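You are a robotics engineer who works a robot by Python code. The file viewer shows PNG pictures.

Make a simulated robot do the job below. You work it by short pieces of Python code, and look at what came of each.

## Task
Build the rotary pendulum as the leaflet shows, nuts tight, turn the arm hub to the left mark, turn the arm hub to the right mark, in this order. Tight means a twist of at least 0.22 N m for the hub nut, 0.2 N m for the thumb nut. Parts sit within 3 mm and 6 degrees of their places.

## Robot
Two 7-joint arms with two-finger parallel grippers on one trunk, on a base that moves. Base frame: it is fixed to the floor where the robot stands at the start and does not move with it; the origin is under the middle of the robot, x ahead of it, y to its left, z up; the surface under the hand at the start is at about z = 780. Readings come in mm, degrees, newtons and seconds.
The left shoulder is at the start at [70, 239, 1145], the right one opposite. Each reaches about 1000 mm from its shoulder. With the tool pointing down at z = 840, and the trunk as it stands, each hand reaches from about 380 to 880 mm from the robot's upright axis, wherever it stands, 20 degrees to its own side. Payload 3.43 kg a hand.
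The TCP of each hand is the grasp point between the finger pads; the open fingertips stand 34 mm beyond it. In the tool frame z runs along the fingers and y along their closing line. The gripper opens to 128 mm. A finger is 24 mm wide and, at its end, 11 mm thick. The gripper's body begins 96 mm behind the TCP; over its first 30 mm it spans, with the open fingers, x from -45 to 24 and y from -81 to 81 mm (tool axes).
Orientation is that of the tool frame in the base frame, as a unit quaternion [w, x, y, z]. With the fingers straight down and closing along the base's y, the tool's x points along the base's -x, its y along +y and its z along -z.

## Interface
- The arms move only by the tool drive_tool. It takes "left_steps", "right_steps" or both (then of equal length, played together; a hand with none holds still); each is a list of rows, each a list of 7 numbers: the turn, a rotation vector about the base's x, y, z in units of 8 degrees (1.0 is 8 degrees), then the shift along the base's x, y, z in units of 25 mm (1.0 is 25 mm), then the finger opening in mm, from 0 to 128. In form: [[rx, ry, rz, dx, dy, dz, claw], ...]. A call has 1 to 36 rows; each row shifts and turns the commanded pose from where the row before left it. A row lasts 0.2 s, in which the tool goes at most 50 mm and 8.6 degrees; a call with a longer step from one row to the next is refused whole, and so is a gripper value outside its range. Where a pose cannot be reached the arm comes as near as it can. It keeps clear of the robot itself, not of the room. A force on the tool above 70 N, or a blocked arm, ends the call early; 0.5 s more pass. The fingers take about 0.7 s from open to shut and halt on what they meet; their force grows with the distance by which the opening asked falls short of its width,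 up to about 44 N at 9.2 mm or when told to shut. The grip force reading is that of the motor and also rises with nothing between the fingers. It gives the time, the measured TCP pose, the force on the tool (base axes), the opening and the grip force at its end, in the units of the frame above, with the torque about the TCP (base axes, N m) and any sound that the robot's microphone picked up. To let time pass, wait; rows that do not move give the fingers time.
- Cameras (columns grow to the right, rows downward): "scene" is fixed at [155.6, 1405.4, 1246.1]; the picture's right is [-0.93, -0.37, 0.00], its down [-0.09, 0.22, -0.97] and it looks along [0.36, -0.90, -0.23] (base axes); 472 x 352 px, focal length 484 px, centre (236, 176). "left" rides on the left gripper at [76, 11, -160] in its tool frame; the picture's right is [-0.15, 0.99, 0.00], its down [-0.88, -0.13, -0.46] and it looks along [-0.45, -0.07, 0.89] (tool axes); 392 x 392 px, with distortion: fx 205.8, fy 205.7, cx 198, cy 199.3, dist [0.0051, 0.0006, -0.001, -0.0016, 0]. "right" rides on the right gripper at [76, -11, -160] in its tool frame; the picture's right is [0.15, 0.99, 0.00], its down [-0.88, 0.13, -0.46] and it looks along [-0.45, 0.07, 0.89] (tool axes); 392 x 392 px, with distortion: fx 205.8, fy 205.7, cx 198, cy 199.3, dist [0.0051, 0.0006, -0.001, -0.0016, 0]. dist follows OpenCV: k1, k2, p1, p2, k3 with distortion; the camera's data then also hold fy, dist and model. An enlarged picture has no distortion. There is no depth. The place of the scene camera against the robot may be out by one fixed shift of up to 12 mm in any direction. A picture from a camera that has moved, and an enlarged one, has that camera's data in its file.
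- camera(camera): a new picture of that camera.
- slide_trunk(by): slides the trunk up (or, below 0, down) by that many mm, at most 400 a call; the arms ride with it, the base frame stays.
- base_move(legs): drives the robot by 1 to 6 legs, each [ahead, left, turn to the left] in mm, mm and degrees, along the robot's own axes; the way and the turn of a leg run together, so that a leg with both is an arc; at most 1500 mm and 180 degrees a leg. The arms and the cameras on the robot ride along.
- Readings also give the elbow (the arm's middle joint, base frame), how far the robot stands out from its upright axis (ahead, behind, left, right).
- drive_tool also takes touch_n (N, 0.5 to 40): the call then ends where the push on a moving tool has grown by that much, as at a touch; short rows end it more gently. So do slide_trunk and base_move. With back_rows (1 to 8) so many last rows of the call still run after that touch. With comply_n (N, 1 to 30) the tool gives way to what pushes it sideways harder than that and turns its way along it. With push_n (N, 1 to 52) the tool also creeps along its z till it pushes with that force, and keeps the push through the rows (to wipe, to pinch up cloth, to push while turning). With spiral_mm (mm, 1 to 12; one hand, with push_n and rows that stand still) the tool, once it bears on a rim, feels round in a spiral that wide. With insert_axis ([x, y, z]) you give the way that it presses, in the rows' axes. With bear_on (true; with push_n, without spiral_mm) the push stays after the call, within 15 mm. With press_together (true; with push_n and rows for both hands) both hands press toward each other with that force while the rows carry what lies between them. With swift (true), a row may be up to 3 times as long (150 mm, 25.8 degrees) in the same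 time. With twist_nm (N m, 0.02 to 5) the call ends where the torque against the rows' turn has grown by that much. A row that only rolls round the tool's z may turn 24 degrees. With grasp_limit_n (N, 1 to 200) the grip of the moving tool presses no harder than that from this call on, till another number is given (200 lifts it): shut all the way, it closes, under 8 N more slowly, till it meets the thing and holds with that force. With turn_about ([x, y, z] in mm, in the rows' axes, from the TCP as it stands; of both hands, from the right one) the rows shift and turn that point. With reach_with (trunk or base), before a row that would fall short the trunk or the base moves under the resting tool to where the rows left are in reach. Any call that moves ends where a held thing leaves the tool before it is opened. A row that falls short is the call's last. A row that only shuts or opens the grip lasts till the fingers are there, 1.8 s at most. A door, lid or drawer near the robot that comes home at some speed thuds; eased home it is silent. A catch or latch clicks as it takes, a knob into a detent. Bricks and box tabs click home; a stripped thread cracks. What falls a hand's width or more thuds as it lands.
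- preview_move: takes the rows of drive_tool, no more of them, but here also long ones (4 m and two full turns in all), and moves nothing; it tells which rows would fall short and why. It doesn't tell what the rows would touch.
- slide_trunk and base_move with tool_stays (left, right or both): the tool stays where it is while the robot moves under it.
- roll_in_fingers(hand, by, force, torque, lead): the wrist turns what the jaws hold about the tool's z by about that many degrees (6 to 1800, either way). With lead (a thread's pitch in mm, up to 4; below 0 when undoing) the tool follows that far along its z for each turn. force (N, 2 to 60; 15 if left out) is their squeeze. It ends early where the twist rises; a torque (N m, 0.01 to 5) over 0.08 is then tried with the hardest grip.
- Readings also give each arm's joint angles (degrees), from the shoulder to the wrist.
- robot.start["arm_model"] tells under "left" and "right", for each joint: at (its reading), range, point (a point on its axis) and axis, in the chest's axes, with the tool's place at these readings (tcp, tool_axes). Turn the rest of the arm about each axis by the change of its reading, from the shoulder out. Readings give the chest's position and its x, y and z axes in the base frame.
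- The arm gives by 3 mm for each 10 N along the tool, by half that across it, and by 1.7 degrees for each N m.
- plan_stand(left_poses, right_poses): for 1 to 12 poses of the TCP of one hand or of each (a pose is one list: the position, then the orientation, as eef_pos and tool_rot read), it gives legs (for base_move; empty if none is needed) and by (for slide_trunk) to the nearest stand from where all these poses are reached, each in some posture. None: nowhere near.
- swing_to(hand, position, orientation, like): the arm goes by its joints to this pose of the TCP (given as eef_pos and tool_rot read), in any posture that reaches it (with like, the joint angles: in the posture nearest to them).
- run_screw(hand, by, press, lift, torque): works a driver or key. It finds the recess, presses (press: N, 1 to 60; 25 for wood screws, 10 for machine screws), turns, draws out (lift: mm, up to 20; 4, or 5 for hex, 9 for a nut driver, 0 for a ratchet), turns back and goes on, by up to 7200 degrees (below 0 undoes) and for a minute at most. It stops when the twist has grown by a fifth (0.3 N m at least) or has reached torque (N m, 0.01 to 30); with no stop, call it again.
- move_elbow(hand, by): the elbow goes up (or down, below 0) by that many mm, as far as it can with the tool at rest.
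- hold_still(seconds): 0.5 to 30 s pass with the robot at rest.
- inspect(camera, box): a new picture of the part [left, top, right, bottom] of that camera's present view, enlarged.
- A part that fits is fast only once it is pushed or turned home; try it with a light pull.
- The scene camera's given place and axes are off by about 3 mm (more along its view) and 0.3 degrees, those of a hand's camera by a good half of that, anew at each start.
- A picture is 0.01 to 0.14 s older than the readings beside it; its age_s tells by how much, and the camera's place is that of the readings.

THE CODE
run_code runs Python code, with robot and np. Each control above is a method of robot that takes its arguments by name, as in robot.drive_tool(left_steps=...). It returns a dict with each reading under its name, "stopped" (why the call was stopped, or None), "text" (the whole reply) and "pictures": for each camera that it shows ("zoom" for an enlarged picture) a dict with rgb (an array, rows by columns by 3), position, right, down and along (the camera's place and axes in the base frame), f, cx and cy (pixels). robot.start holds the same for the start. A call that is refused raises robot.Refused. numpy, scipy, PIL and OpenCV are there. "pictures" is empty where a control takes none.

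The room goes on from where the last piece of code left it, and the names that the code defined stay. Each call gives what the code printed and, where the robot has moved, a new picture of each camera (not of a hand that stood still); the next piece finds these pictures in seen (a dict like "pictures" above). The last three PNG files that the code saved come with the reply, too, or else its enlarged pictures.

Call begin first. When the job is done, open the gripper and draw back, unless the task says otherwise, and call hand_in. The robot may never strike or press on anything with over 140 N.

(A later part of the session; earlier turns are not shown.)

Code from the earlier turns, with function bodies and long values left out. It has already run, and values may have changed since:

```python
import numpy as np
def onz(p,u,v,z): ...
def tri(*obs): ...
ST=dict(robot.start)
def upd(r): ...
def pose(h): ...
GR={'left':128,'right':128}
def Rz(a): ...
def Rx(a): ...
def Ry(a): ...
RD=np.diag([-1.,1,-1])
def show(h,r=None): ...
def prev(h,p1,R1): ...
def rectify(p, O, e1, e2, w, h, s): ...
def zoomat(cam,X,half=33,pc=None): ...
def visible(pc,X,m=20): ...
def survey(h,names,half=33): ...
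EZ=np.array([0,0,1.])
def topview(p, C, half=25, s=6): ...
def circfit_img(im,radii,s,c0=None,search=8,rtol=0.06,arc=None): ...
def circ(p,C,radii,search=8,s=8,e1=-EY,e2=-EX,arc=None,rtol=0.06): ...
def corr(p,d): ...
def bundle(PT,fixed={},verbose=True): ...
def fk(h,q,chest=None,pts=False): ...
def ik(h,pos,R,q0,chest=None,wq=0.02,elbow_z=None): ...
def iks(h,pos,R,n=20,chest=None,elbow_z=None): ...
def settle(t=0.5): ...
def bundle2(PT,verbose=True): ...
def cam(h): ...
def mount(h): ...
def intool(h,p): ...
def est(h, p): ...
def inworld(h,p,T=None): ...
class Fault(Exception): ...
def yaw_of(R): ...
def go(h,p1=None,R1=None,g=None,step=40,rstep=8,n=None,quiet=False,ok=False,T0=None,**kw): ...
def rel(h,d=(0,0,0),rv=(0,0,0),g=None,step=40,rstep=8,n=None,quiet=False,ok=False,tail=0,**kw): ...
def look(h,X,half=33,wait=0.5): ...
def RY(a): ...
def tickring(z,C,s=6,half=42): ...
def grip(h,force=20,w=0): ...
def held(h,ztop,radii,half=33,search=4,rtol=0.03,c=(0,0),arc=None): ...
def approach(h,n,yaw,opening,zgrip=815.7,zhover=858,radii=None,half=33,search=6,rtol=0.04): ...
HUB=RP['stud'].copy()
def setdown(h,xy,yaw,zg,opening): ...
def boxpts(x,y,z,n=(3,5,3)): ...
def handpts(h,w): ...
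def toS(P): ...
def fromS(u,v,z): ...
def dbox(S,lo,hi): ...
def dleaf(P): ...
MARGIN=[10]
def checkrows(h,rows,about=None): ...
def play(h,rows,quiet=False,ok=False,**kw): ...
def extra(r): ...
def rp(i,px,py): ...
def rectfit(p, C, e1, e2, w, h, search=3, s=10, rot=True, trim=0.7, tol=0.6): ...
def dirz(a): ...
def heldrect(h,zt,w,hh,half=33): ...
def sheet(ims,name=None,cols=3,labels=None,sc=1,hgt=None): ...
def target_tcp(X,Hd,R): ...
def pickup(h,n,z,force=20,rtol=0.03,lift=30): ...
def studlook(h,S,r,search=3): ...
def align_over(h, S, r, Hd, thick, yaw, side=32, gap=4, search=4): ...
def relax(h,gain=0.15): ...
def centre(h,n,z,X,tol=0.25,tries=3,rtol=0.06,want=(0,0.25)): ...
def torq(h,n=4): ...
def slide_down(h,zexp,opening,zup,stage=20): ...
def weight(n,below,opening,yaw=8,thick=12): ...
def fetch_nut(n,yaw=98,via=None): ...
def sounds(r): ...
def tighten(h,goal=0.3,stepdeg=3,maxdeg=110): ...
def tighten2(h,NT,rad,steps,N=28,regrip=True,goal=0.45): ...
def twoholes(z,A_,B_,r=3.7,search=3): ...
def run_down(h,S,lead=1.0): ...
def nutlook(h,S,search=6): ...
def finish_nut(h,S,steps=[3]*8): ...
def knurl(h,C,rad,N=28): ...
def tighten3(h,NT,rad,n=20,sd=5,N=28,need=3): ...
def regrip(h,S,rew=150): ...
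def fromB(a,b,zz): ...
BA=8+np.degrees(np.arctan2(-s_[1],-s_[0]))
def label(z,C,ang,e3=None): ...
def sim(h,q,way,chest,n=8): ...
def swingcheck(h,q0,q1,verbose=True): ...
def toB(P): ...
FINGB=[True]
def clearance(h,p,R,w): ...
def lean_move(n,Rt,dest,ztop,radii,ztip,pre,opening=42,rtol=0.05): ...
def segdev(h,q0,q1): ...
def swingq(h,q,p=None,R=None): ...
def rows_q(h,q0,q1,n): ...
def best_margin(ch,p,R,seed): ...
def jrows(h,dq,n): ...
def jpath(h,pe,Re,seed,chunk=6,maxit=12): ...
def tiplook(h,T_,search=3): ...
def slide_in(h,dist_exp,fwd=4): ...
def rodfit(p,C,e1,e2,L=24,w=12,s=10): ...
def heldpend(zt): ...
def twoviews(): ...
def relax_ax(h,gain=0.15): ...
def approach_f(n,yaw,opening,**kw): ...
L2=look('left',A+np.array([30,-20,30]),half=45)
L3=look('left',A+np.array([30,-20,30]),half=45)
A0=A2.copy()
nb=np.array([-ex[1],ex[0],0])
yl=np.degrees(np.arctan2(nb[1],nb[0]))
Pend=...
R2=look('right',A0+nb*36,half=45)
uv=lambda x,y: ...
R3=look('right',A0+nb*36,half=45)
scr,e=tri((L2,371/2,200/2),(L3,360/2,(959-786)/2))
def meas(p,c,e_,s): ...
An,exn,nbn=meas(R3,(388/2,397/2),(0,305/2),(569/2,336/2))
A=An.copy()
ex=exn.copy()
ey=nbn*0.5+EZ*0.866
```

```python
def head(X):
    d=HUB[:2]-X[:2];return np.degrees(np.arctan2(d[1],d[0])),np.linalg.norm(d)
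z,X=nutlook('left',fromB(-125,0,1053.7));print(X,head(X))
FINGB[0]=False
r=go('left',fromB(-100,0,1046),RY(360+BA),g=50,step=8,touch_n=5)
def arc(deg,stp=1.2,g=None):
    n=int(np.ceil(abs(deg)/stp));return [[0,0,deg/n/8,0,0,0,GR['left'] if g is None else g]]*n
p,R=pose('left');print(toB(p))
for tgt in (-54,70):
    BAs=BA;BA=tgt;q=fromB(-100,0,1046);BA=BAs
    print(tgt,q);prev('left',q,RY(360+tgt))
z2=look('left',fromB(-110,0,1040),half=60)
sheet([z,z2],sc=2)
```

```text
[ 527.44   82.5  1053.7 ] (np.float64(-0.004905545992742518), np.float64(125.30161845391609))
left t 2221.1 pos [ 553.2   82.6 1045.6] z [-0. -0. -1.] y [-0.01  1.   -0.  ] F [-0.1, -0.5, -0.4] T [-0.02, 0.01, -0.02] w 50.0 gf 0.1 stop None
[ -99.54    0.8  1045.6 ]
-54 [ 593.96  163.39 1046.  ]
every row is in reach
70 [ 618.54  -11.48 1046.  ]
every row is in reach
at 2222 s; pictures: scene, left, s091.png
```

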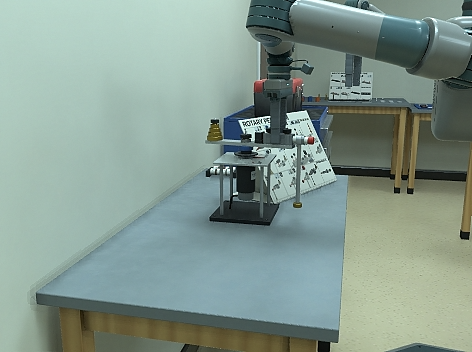

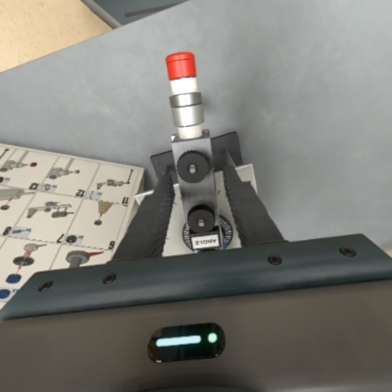

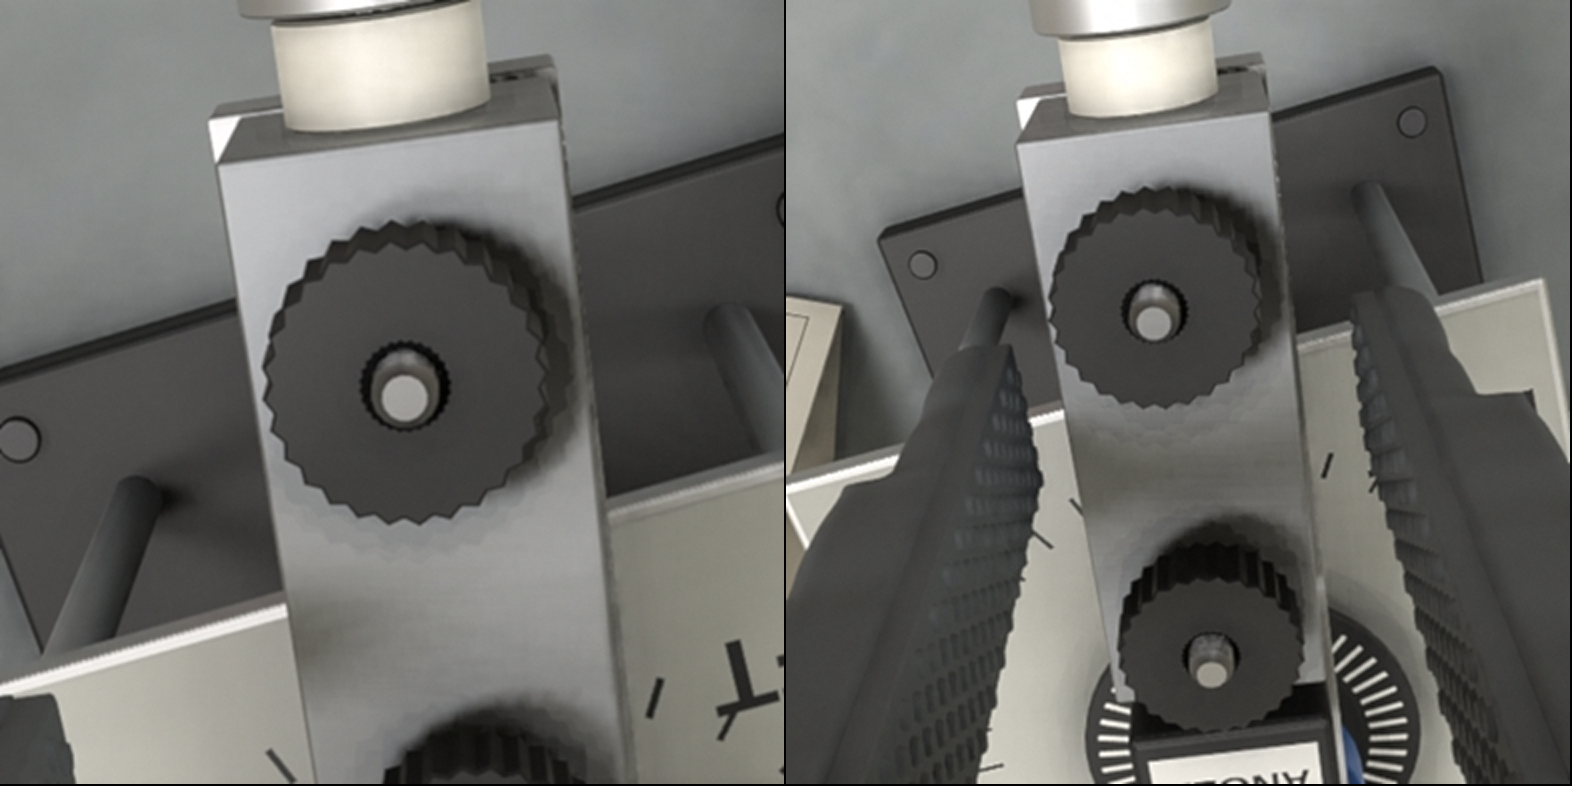

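```python
r=rel('left',g=36,n=5)
def turn(deg,stp=1.2,tn=10):
    rows=arc(deg,stp)
    while rows:
        p,R=pose('left');ab=[float(HUB[0]-p[0]),float(HUB[1]-p[1]),0.0]
        r=play('left',rows[:34],turn_about=ab,touch_n=tn,ok=True);rows=rows[34:]
        sounds(r)
        if r['stopped'] or 'out of reach' in r['text']: print('STOP',r['stopped']);break
    p,R=pose('left');print('tool at',head(p),'yaw',np.degrees(np.arctan2(-R[1,0],-R[0,0])))
def barhead():
    global BA
    p,R=pose('left');BA=head(p)[0]
    z,X=nutlook('left',fromB(-125,0,1053.7),search=8);BA=head(X)[0];print('bar',head(X));return z
turn(-25)
z=barhead()
sheet([z],sc=1.5)
```

```text
left t 2223.0 pos [ 552.    83.4 1045.2] z [ 0.01  0.   -1.  ] y [-0.01  1.    0.  ] F [0.0, -0.4, 0.0] T [0.02, 0.02, 0.0] w 35.6 gf 0.0 stop None
left t 2227.5 pos [ 560.4  123.2 1045.6] z [-0.   -0.01 -1.  ] y [ 0.41  0.91 -0.01] F [-0.8, -3.3, -0.5] T [-0.08, 0.02, 0.05] w 36.3 gf 2.2 stop None
tool at (np.float64(-23.79195017331636), np.float64(100.91559867206409)) yaw -24.237144557337864
bar (np.float64(-23.20134342630459), np.float64(124.70096128955369))
at 2228 s; pictures: scene, left, s092.png
```

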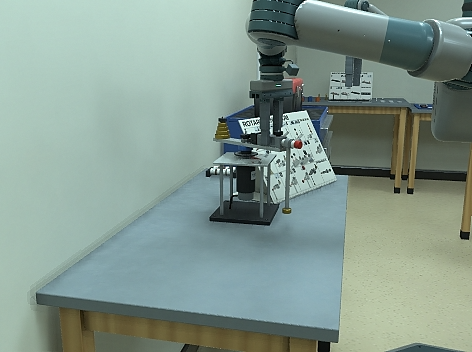

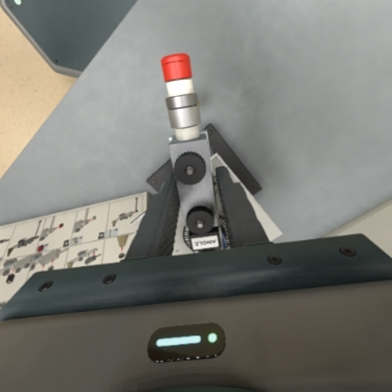

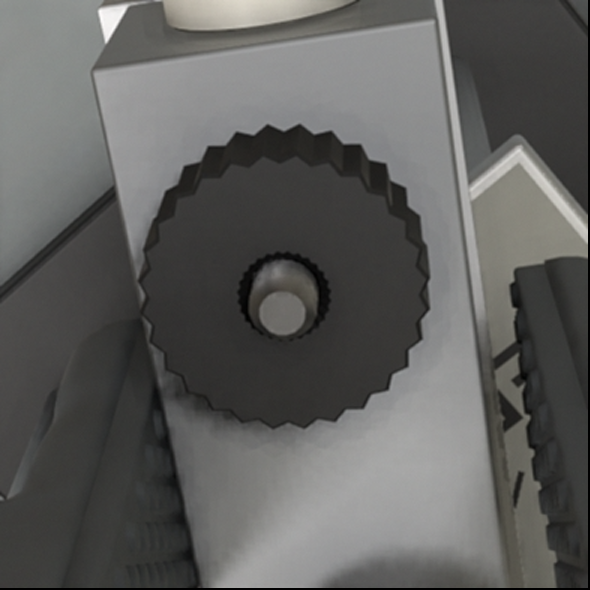

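```python
turn(-27.5)
z=barhead()
zs=zoomat('scene',np.array([615,130,962.]),half=15)
sheet([z,zs],hgt=700)
```

```text
left t 2233.1 pos [ 590.   161.5 1045.6] z [ 0. -0. -1.] y [ 0.79  0.62 -0.  ] F [-1.8, -4.0, -1.4] T [-0.07, 0.05, 0.08] w 36.3 gf 2.3 stop None
tool at (np.float64(-51.54835417438226), np.float64(100.89093137336987)) yaw -51.848300185070094
bar (np.float64(-51.126320610303765), np.float64(125.1447420058059))
at 2234 s; pictures: scene, left, s093.png
```

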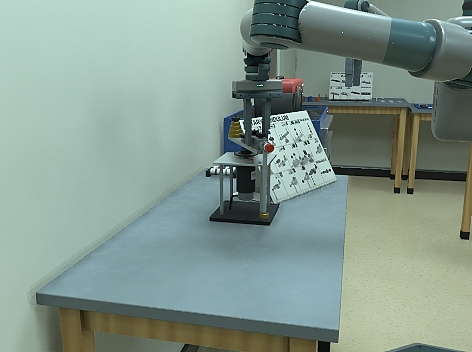

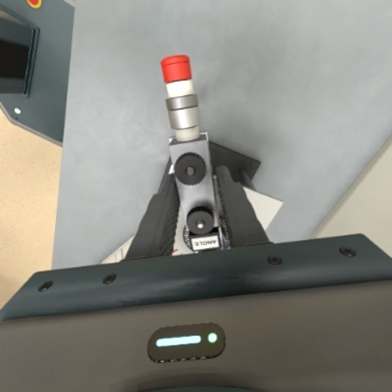

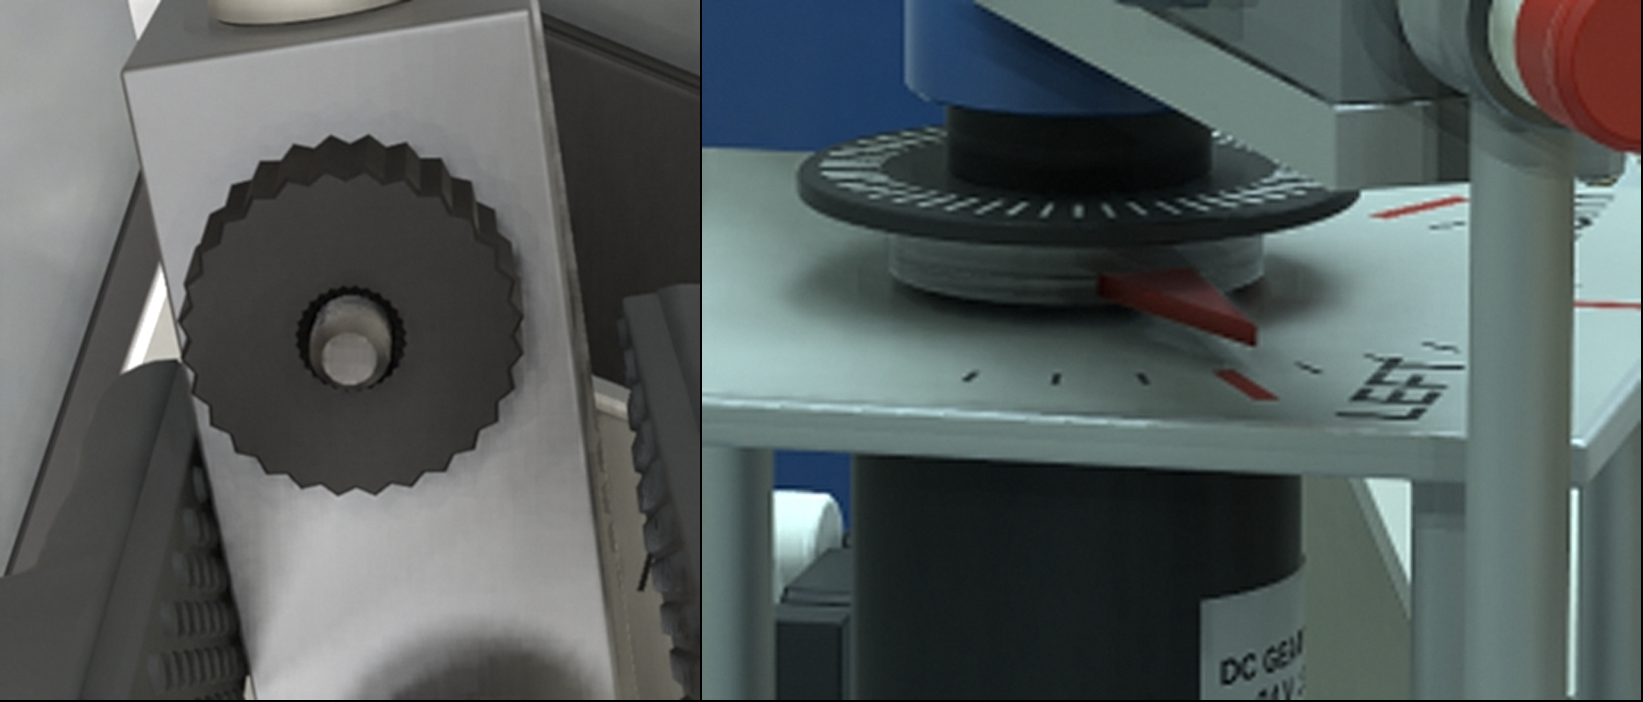

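```python
turn(-1.1,stp=0.3)
r=rel('left',g=46,n=4)
settle(2.0)
z=barhead()
zs=zoomat('scene',np.array([615,130,962.]),half=15)
sheet([z,zs],hgt=700)
```

```text
left t 2234.8 pos [ 591.7  162.1 1045.5] z [-0.   -0.01 -1.  ] y [ 0.8  0.6 -0. ] F [-1.8, -3.0, 0.6] T [-0.05, 0.08, 0.12] w 36.3 gf 1.2 stop None
tool at (np.float64(-52.52187554392368), np.float64(100.31814015872155)) yaw -53.232026257759635
left t 2236.2 pos [ 593.3  163.4 1045.7] z [-0.   -0.01 -1.  ] y [ 0.8  0.6 -0. ] F [-0.3, 0.1, 0.9] T [0.01, 0.0, 0.03] w 46.1 gf 0.1 stop None
bar (np.float64(-51.63346284455067), np.float64(124.505951089136))
at 2239 s; pictures: scene, left, s094.png
```

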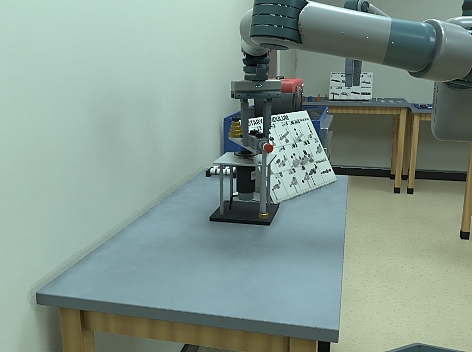

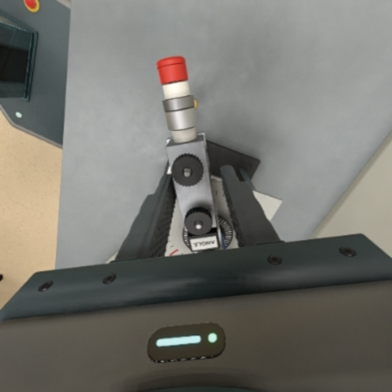

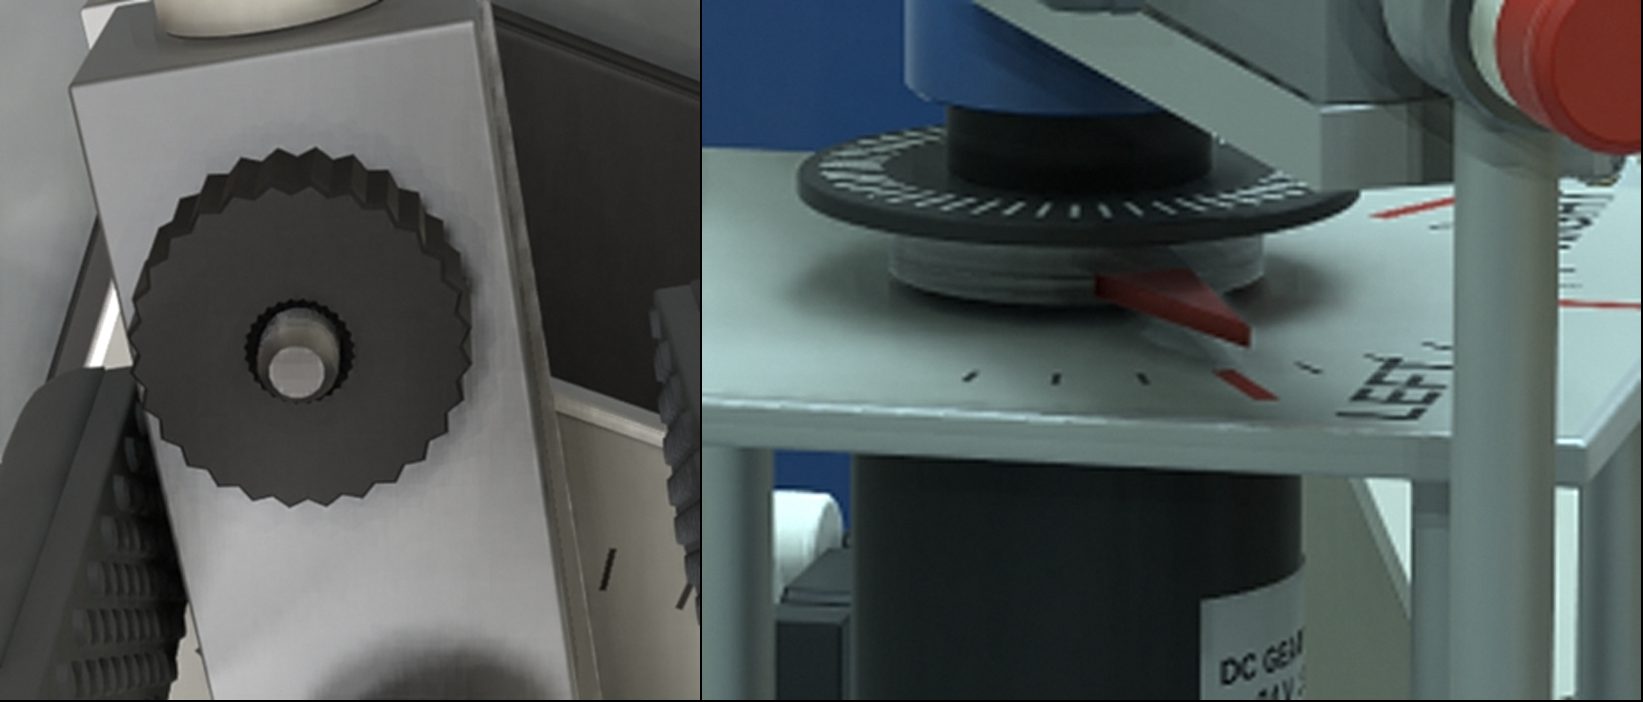

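```python
r=rel('left',g=60,n=3)
r=rel('left',[0,0,110],step=15)
r=upd(robot.hold_still(seconds=4))
zs=zoomat('scene',np.array([615,130,962.]),half=15)
zA=zoomat('scene',np.array([630,110,940.]),half=55)
r=go('right',[500,-260,1180],RY(yl),g=120,step=25)
ims=[]
for k in range(3):
    X=A+ex*(70+140*k)+ey*60
    ims.append(look('right',X,half=40,wait=0.3))
sheet([zs,zA],hgt=700)
sheet([np.rot90(i['rgb'],2) for i in ims],sc=1.5)
```

```text
left t 2239.6 pos [ 595.   165.  1046.6] z [-0.   -0.01 -1.  ] y [ 0.8   0.6  -0.01] F [0.0, 0.3, -0.5] T [0.04, 0.02, 0.01] w 60.1 gf 0.2 stop None
left t 2241.7 pos [ 593.2  164.4 1157.2] z [-0.   -0.01 -1.  ] y [ 0.8   0.6  -0.01] F [-0.5, 0.8, 0.6] T [-0.01, 0.01, -0.01] w 60.1 gf 0.0 stop None
right t 2248.1 pos [ 498.9 -257.7 1177.2] z [ 0. -0. -1.] y [ 0.24  0.97 -0.  ] F [0.0, 0.9, -0.5] T [0.01, 0.0, 0.02] w 120.4 gf 0.0 stop None
Traceback (most recent call last):
  File "code163", line 10, in <module>
    ims.append(look('right',X,half=40,wait=0.3))
               ~~~~^^^^^^^^^^^^^^^^^^^^^^^^^^^^
  File "code29", line 3, in look
    if wait: settle(wait)
             ~~~~~~^^^^^^
  File "code22", line 4, in settle
    def settle(t=0.5): return upd(robot.hold_still(seconds=t))
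                                  ~~~~~~~~~~~~~~~~^^^^^^^^^^^
Refused: 0.3 is not a number from 0.5 to 30
at 2248 s; pictures: scene, right, left, 2772_zoom.png, 2774_zoom.png
```

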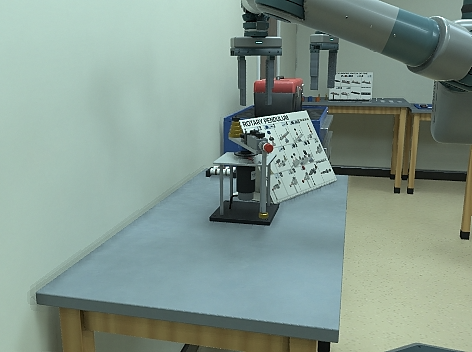

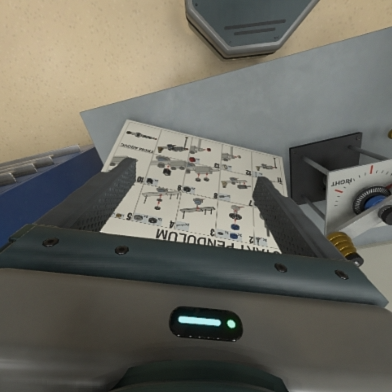

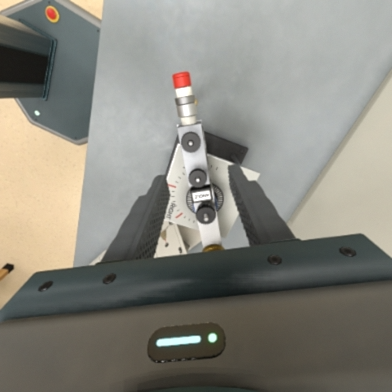

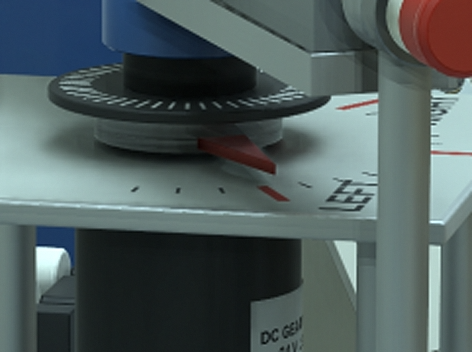

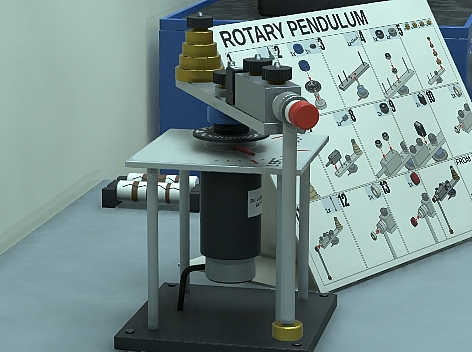

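```python
r=go('right',[520,-250,1120],RY(yl)@Ry(0),g=128,step=25)
def panel(i,j):
    O=A+ex*(8+80.5*i)+ey*(8+85*(j+1))
    z=look('right',O+ex*40-ey*42,half=28,wait=0)
    return rectify(z,O-ex*4+ey*4,ex,-ey,90,95,4)
settle(0.5)
ims=[panel(i,j) for j in (2,1,0) for i in range(5)]
sheet(ims,cols=5)
```

```text
right t 2249.2 pos [ 520.  -251.4 1120.2] z [-0.01  0.01 -1.  ] y [0.24 0.97 0.  ] F [0.0, 0.6, 0.2] T [0.0, 0.01, -0.01] w 127.9 gf 0.1 stop None
at 2250 s; pictures: scene, right, s095.png
```

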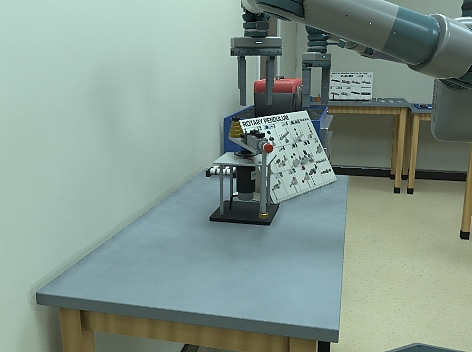

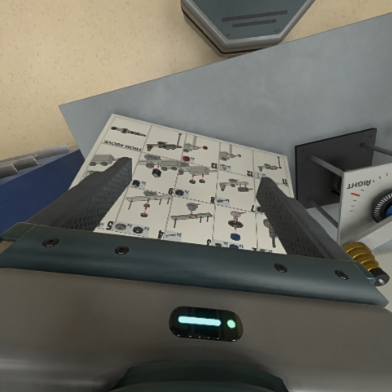

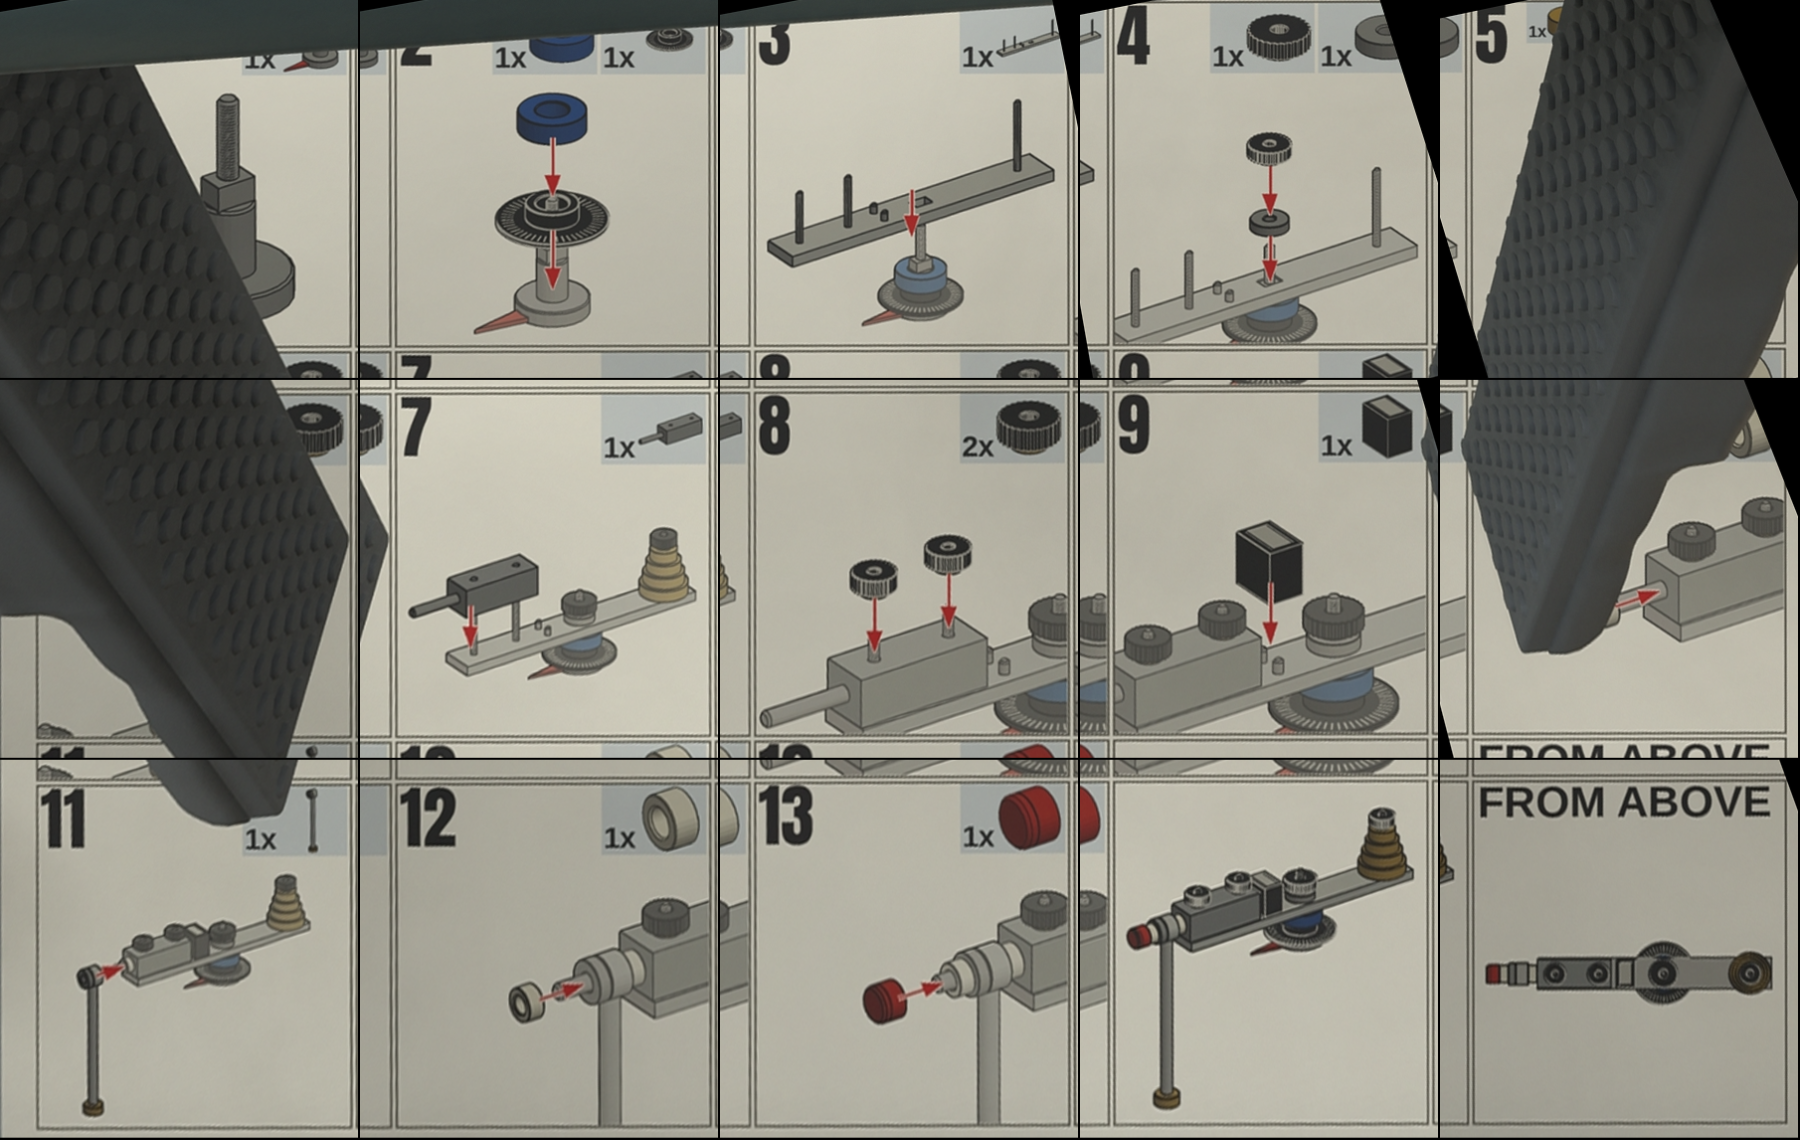

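```python
r=go('right',[450,-340,1120],RY(yl),g=60,step=25)
r=go('left',fromB(-100,0,1110),RY(360+BA),g=60,step=15)
z=barhead()
r=go('left',fromB(-100,0,1046),RY(360+BA),g=52,step=8,touch_n=5)
r=rel('left',g=36,n=5)
turn(95)
z=barhead()
print(ST['left_joint angles'])
```

```text
right t 2251.4 pos [ 449.9 -341.2 1121.7] z [ 0. -0. -1.] y [ 0.23  0.97 -0.  ] F [0.7, -0.1, 0.1] T [-0.02, 0.06, 0.01] w 103.8 gf 0.9 stop None
left t 2254.1 pos [ 590.5  159.9 1109.6] z [ 0. -0. -1.] y [0.79 0.62 0.  ] F [0.0, -0.4, -0.5] T [-0.01, -0.02, 0.04] w 60.1 gf 0.0 stop None
bar (np.float64(-51.40028090143533), np.float64(124.49562093809507))
left t 2258.1 pos [ 590.4  159.  1046.9] z [-0.  0. -1.] y [ 0.78  0.63 -0.  ] F [0.5, -0.2, 0.6] T [0.0, -0.03, -0.02] w 52.3 gf 0.1 stop None
left t 2259.5 pos [ 590.2  158.7 1047.2] z [-0.  0. -1.] y [ 0.78  0.63 -0.  ] F [-1.5, 0.7, 0.1] T [-0.04, -0.01, 0.02] w 36.0 gf 0.1 stop None
left t 2266.7 pos [ 555.1  101.7 1046. ] z [ 0.    0.01 -1.  ] y [0.19 0.98 0.01] F [0.8, 4.0, -0.1] T [0.06, -0.03, 0.0] w 36.6 gf 2.2 stop None
left t 2274.1 pos [ 566.2   33.8 1047.3] z [-0.01  0.01 -1.  ] y [-0.49  0.87  0.01] F [-1.1, 3.1, 1.1] T [0.04, 0.03, -0.06] w 36.6 gf 1.7 stop None
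left t 2277.1 pos [ 580.8   13.4 1046.6] z [-0.01  0.01 -1.  ] y [-0.69  0.72  0.01] F [-1.8, 3.3, 0.3] T [0.0, 0.03, -0.04] w 36.6 gf 1.9 stop None
tool at (np.float64(43.84209540138387), np.float64(99.7424919754848)) yaw 43.900560573054406
bar (np.float64(42.77835006542398), np.float64(124.69576944615577))
[105.9, 16.6, -104.7, 100.0, 103.8, -78.2, 123.7]
at 2278 s; pictures: scene, right, left, 2814_zoom.png, 2822_zoom.png
```

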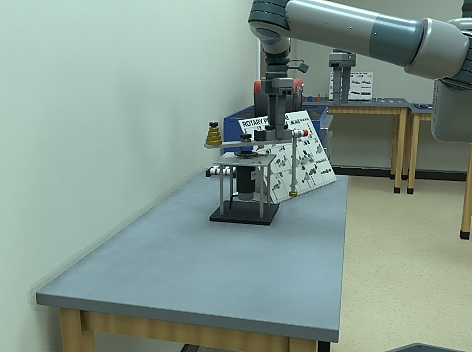

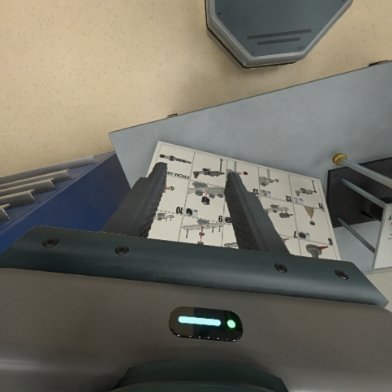

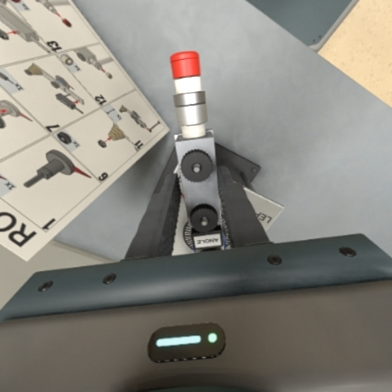

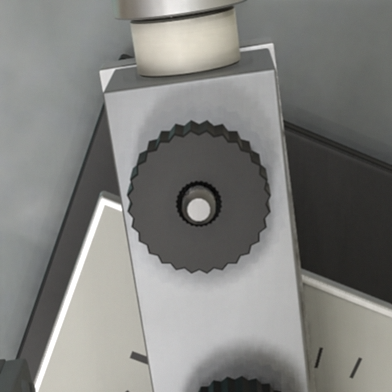

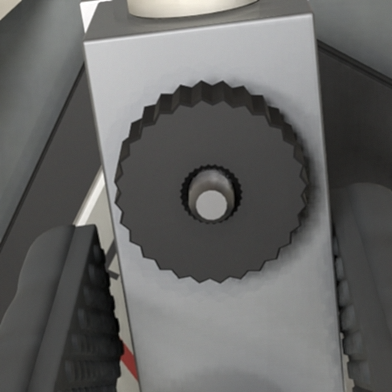

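```python
turn(23.3,stp=0.7)
settle(1.5)
z=barhead()
zb=look('right',fromB(-162,0,835),half=28,wait=0)
zs=zoomat('scene',np.array([630,40,962.]),half=15)
sheet([zb,zs],hgt=700)
print(ST['left_joint angles'])
```

```text
left t 2284.7 pos [ 613.3  -10.4 1047. ] z [-0.01  0.   -1.  ] y [-0.92  0.39  0.01] F [-3.4, 2.5, -0.9] T [0.05, 0.02, -0.02] w 36.6 gf 2.0 stop None
tool at (np.float64(66.99456464891281), np.float64(100.91494725829352)) yaw 66.99897921561355
bar (np.float64(65.89021074478035), np.float64(126.06758013203111))
[106.6, 12.5, -106.4, 91.5, 106.5, -77.4, 141.7]
at 2287 s; pictures: scene, left, s096.png
```

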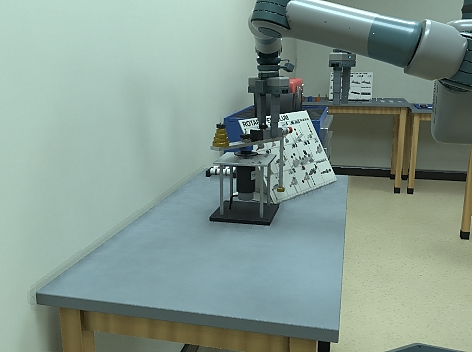

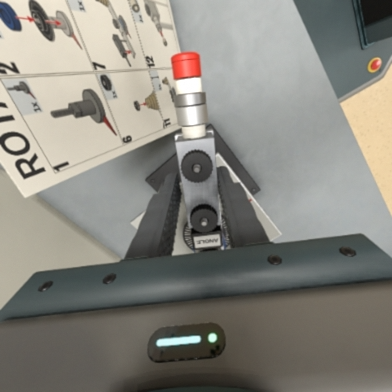

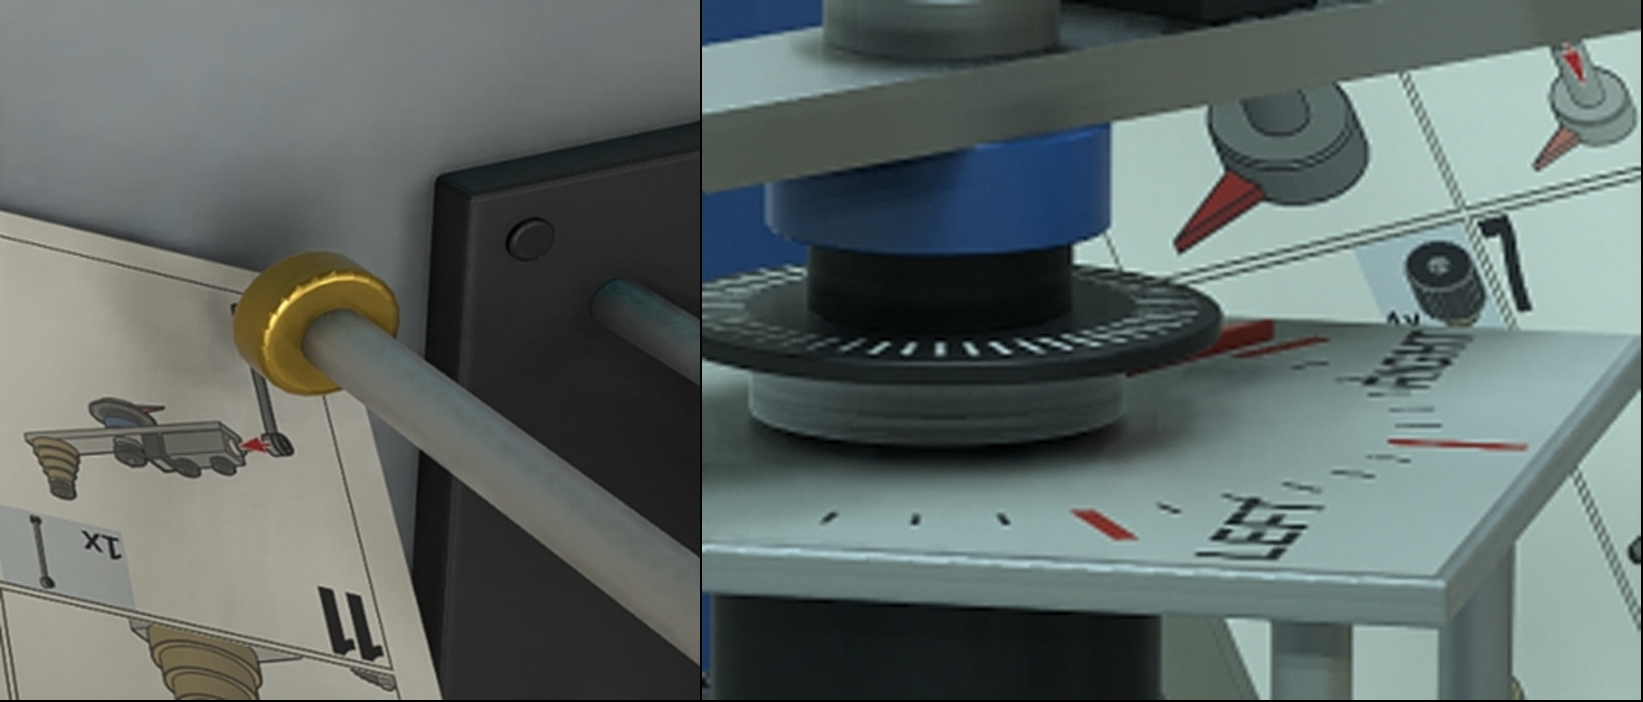

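```python
turn(2.2,stp=0.3)
r=rel('left',g=56,n=5)
settle(0.5)
r=go('left',fromB(-100,0,1112),RY(360+BA+2),step=10,touch_n=5)
z=barhead()
zb=look('right',fromB(-162,0,835),half=28,wait=0)
zs=zoomat('scene',np.array([630,40,962.]),half=15)
sheet([zb,zs],hgt=700)
```

```text
left t 2288.7 pos [ 616.8  -11.2 1047.7] z [-0.01 -0.   -1.  ] y [-0.94  0.35  0.01] F [-5.0, 1.2, -1.9] T [-0.01, 0.03, -0.05] w 36.6 gf 1.7 stop None
tool at (np.float64(69.01300561655098), np.float64(100.34571714575853)) yaw 69.47871083153309
left t 2290.9 pos [ 616.8  -11.5 1047.8] z [-0.01  0.   -1.  ] y [-0.94  0.35  0.01] F [-0.2, 0.3, -1.1] T [-0.02, 0.01, -0.04] w 55.9 gf 0.1 stop None
left t 2294.5 pos [ 612.9   -9.2 1111. ] z [ 0.01 -0.   -1.  ] y [-0.93  0.37 -0.01] F [0.2, 0.5, 0.2] T [0.02, 0.03, 0.02] w 55.9 gf 0.1 stop None
bar (np.float64(67.58042116331134), np.float64(124.96664950837278))
at 2295 s; pictures: scene, left, s097.png
```

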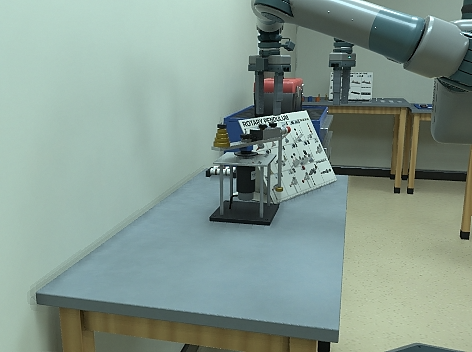

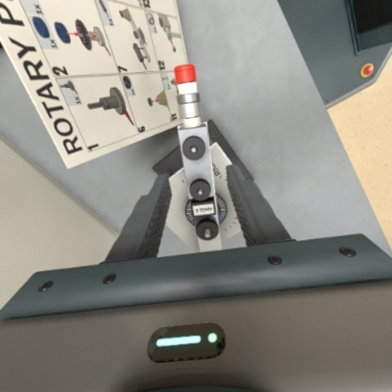

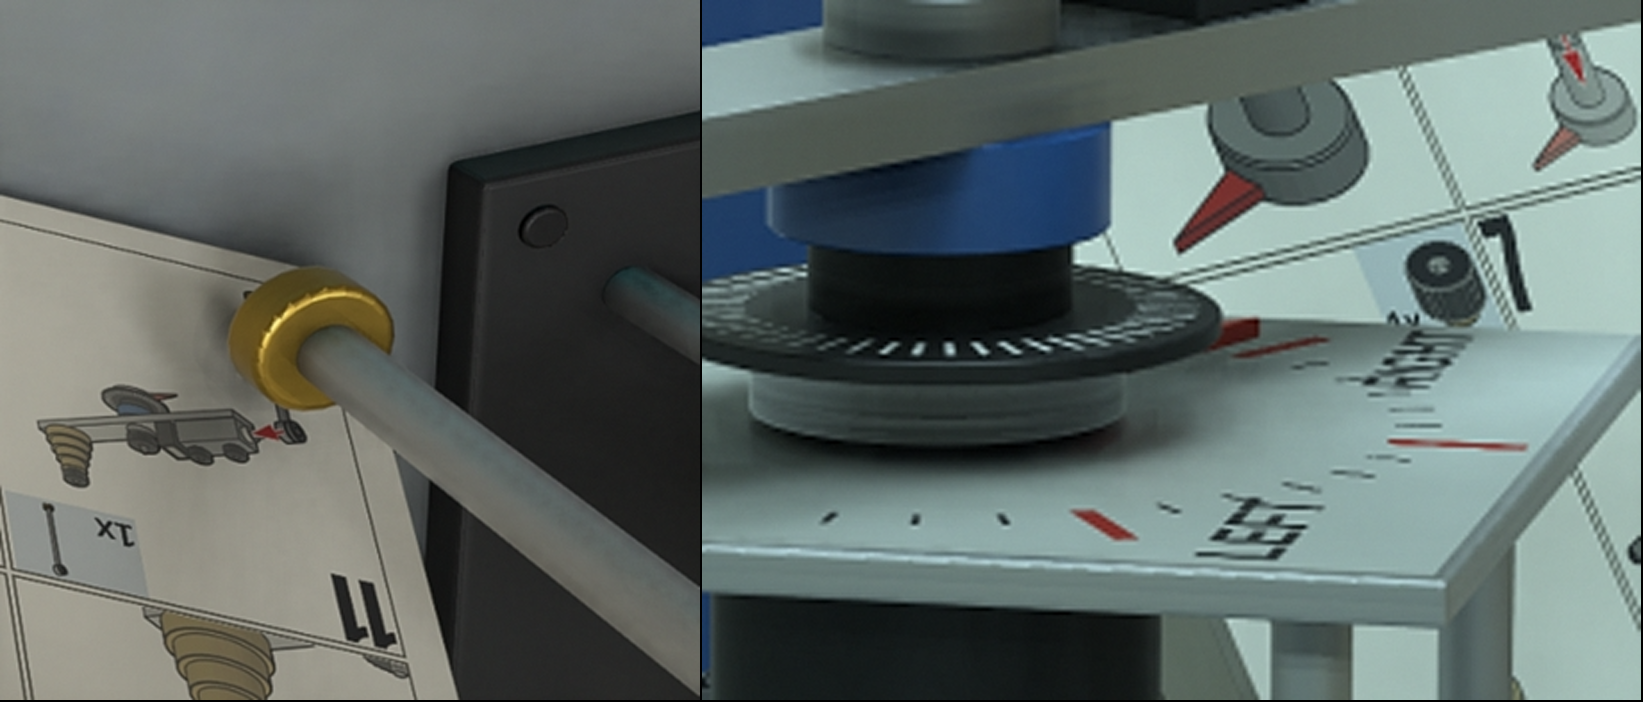

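```python
FINGB[0]=True
r=rel('left',[0,0,50],step=15)
def viewpose(X,head_,tilt,D,off=12):
    R=Rz(head_)@Ry(-tilt)@RD
    d=np.sin(np.radians(tilt+off))*dirz(head_)-np.cos(np.radians(tilt+off))*EZ
    return np.array(X)-D*d-R@np.array([76,11,-160.]),R
Xm=np.array([629,23,960.])
p1,R1_=viewpose(Xm,-22,32,350);print(p1,clearance('left',p1,R1_,60))
r=go('left',[480,70,1160],RY(338),g=70,step=25)
r=go('left',p1,R1_,step=15,rstep=5)
V1=look('left',Xm,half=33)
sheet([np.rot90(V1['rgb'],0)],sc=2.5)
print(ST['left_joint angles'])
```

```text
left t 2296.3 pos [ 613.7   -9.5 1160.7] z [ 0.01 -0.   -1.  ] y [-0.93  0.37 -0.01] F [0.4, -0.6, -0.3] T [0.0, 0.04, 0.0] w 55.9 gf 0.1 stop None
[ 537.82   47.97 1116.36] {'body-wall': np.float64(422.53055774031657), 'finger-wall': np.float64(391.68367125765366), 'body-stand': np.float64(234.2361350125575), 'finger-stand': np.float64(122.78109168194531), 'body-table': np.float64(405.04965370464333), 'body-hub': np.float64(194.73478519971738), 'body-bar': np.float64(191.76016891326606), 'finger-bar': np.float64(70.56859507624515), 'body-weights': np.float64(176.14308615959752), 'finger-weights': np.float64(118.69730196335541), 'body-block': np.float64(180.24183518020274), 'finger-block': np.float64(61.439403347638354), 'body-shaft': np.float64(198.90382215920428), 'finger-shaft': np.float64(82.78786668273892), 'body-pend': np.float64(198.90382215920428), 'finger-pend': np.float64(85.86857862925838), 'body-leaf': np.float64(302.96792477716605), 'finger-leaf': np.float64(200.8425127911374)}
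left t 2299.2 pos [ 480.5   70.1 1160.7] z [ 0.  0. -1.] y [0.38 0.93 0.  ] F [0.1, -0.6, -0.3] T [0.02, 0.01, -0.01] w 70.3 gf 0.1 stop None
left t 2301.1 pos [ 538.1   48.4 1116.9] z [ 0.49 -0.2  -0.85] y [ 0.38  0.93 -0.01] F [0.4, 0.5, 0.1] T [-0.02, 0.01, 0.01] w 70.3 gf 0.1 stop None
[104.3, 30.8, -92.2, 133.5, 70.6, -80.6, 84.0]
at 2302 s; pictures: scene, left, s098.png
```

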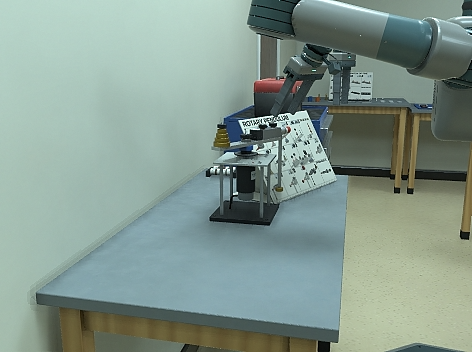

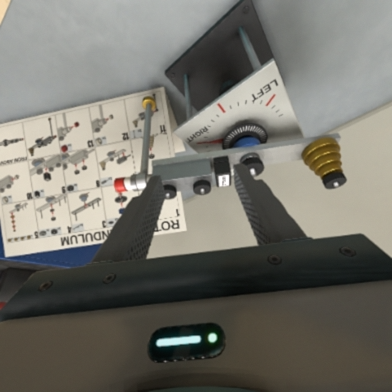

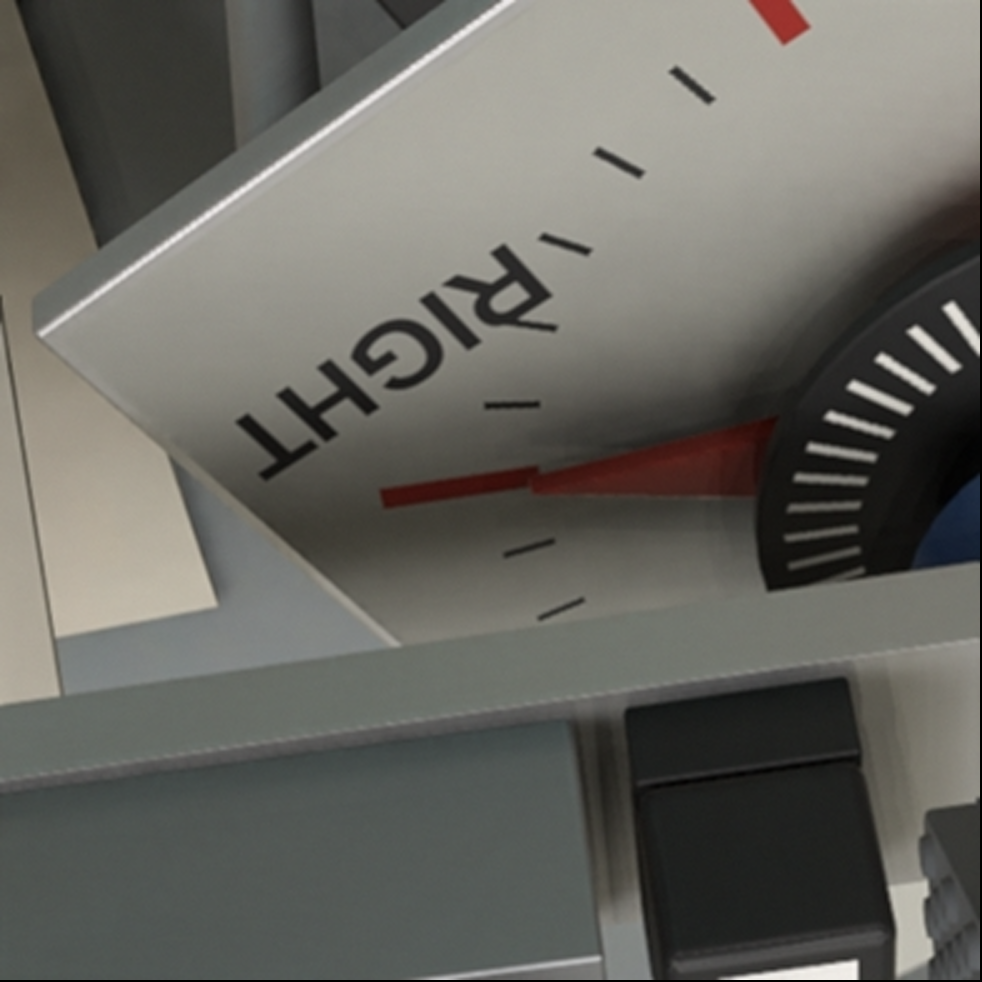

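```python
p2,R2_=viewpose(Xm,20,50,330);print(p2,min(clearance('left',p2,R2_,70).items(),key=lambda k:k[1]))
p3,R3_=viewpose(Xm,-22,58,330);print(p3,min(clearance('left',p3,R3_,70).items(),key=lambda k:k[1]))
prev('left',p3,R3_);prev('left',p2,R2_)
def ang(X):
    d=X[:2]-HUB[:2];return round(np.degrees(np.arctan2(d[1],d[0]))%360-180,2),round(np.linalg.norm(d),1)
print('mark inner',ang(onz(V1,538/2.5,476/2.5,958)),'outer',ang(onz(V1,382/2.5,498/2.5,958)))
for zz in (960,961,962,963,964): print(zz,ang(onz(V1,533/2.5,491/2.5,zz)))
```

```text
[ 520.04  -28.36 1070.3 ] ('finger-block', np.float64(18.185279474066213))
[ 500.51   63.05 1052.53] ('finger-stand', np.float64(72.74849018793984))
left hand would fall short: row 2, 3, 4 (row 2: joint 4 at its end (1 is at the shoulder); short by 4.0 mm and 1.0 degrees; the last pose is in reach with the trunk moved by 150.0 mm; with reach_with the robot looks for a place from which the rows are in reach)
every row is in reach
mark inner (np.float64(67.09), np.float64(58.2)) outer (np.float64(67.21), np.float64(75.5))
960 (np.float64(67.26), np.float64(58.9))
961 (np.float64(66.32), np.float64(59.0))
962 (np.float64(65.39), np.float64(59.0))
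963 (np.float64(64.46), np.float64(59.1))
964 (np.float64(63.53), np.float64(59.2))
at 2302 s; pictures: scene
```

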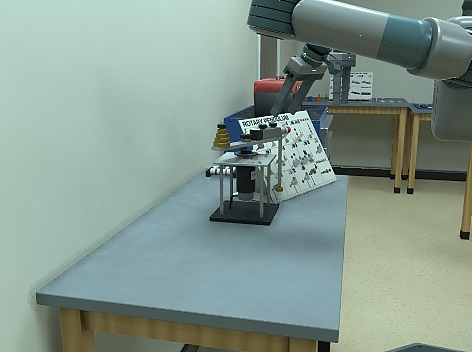

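```python
r=go('right',[420,-430,1180],RY(yl),g=60,step=25)
p2,R2_=viewpose(Xm,42,50,400);print(p2,min(clearance('left',p2,R2_,70).items(),key=lambda k:k[1]))
prev('left',p2,R2_)
print(p2+R2_@np.array([76,11,-160.]),p2+R2_@np.array([0,0,-300.]))
```

```text
right t 2303.1 pos [ 421.4 -431.  1180.4] z [ 0.    0.01 -1.  ] y [0.23 0.97 0.01] F [0.1, -0.3, -0.2] T [0.02, -0.02, 0.03] w 59.6 gf 0.0 stop None
[ 501.29 -106.8  1103.16] ('finger-shaft', np.float64(48.19760835352083))
every row is in reach
[ 366.54 -213.32 1147.79] [ 330.5  -260.57 1296.  ]
at 2303 s; pictures: scene, right
```

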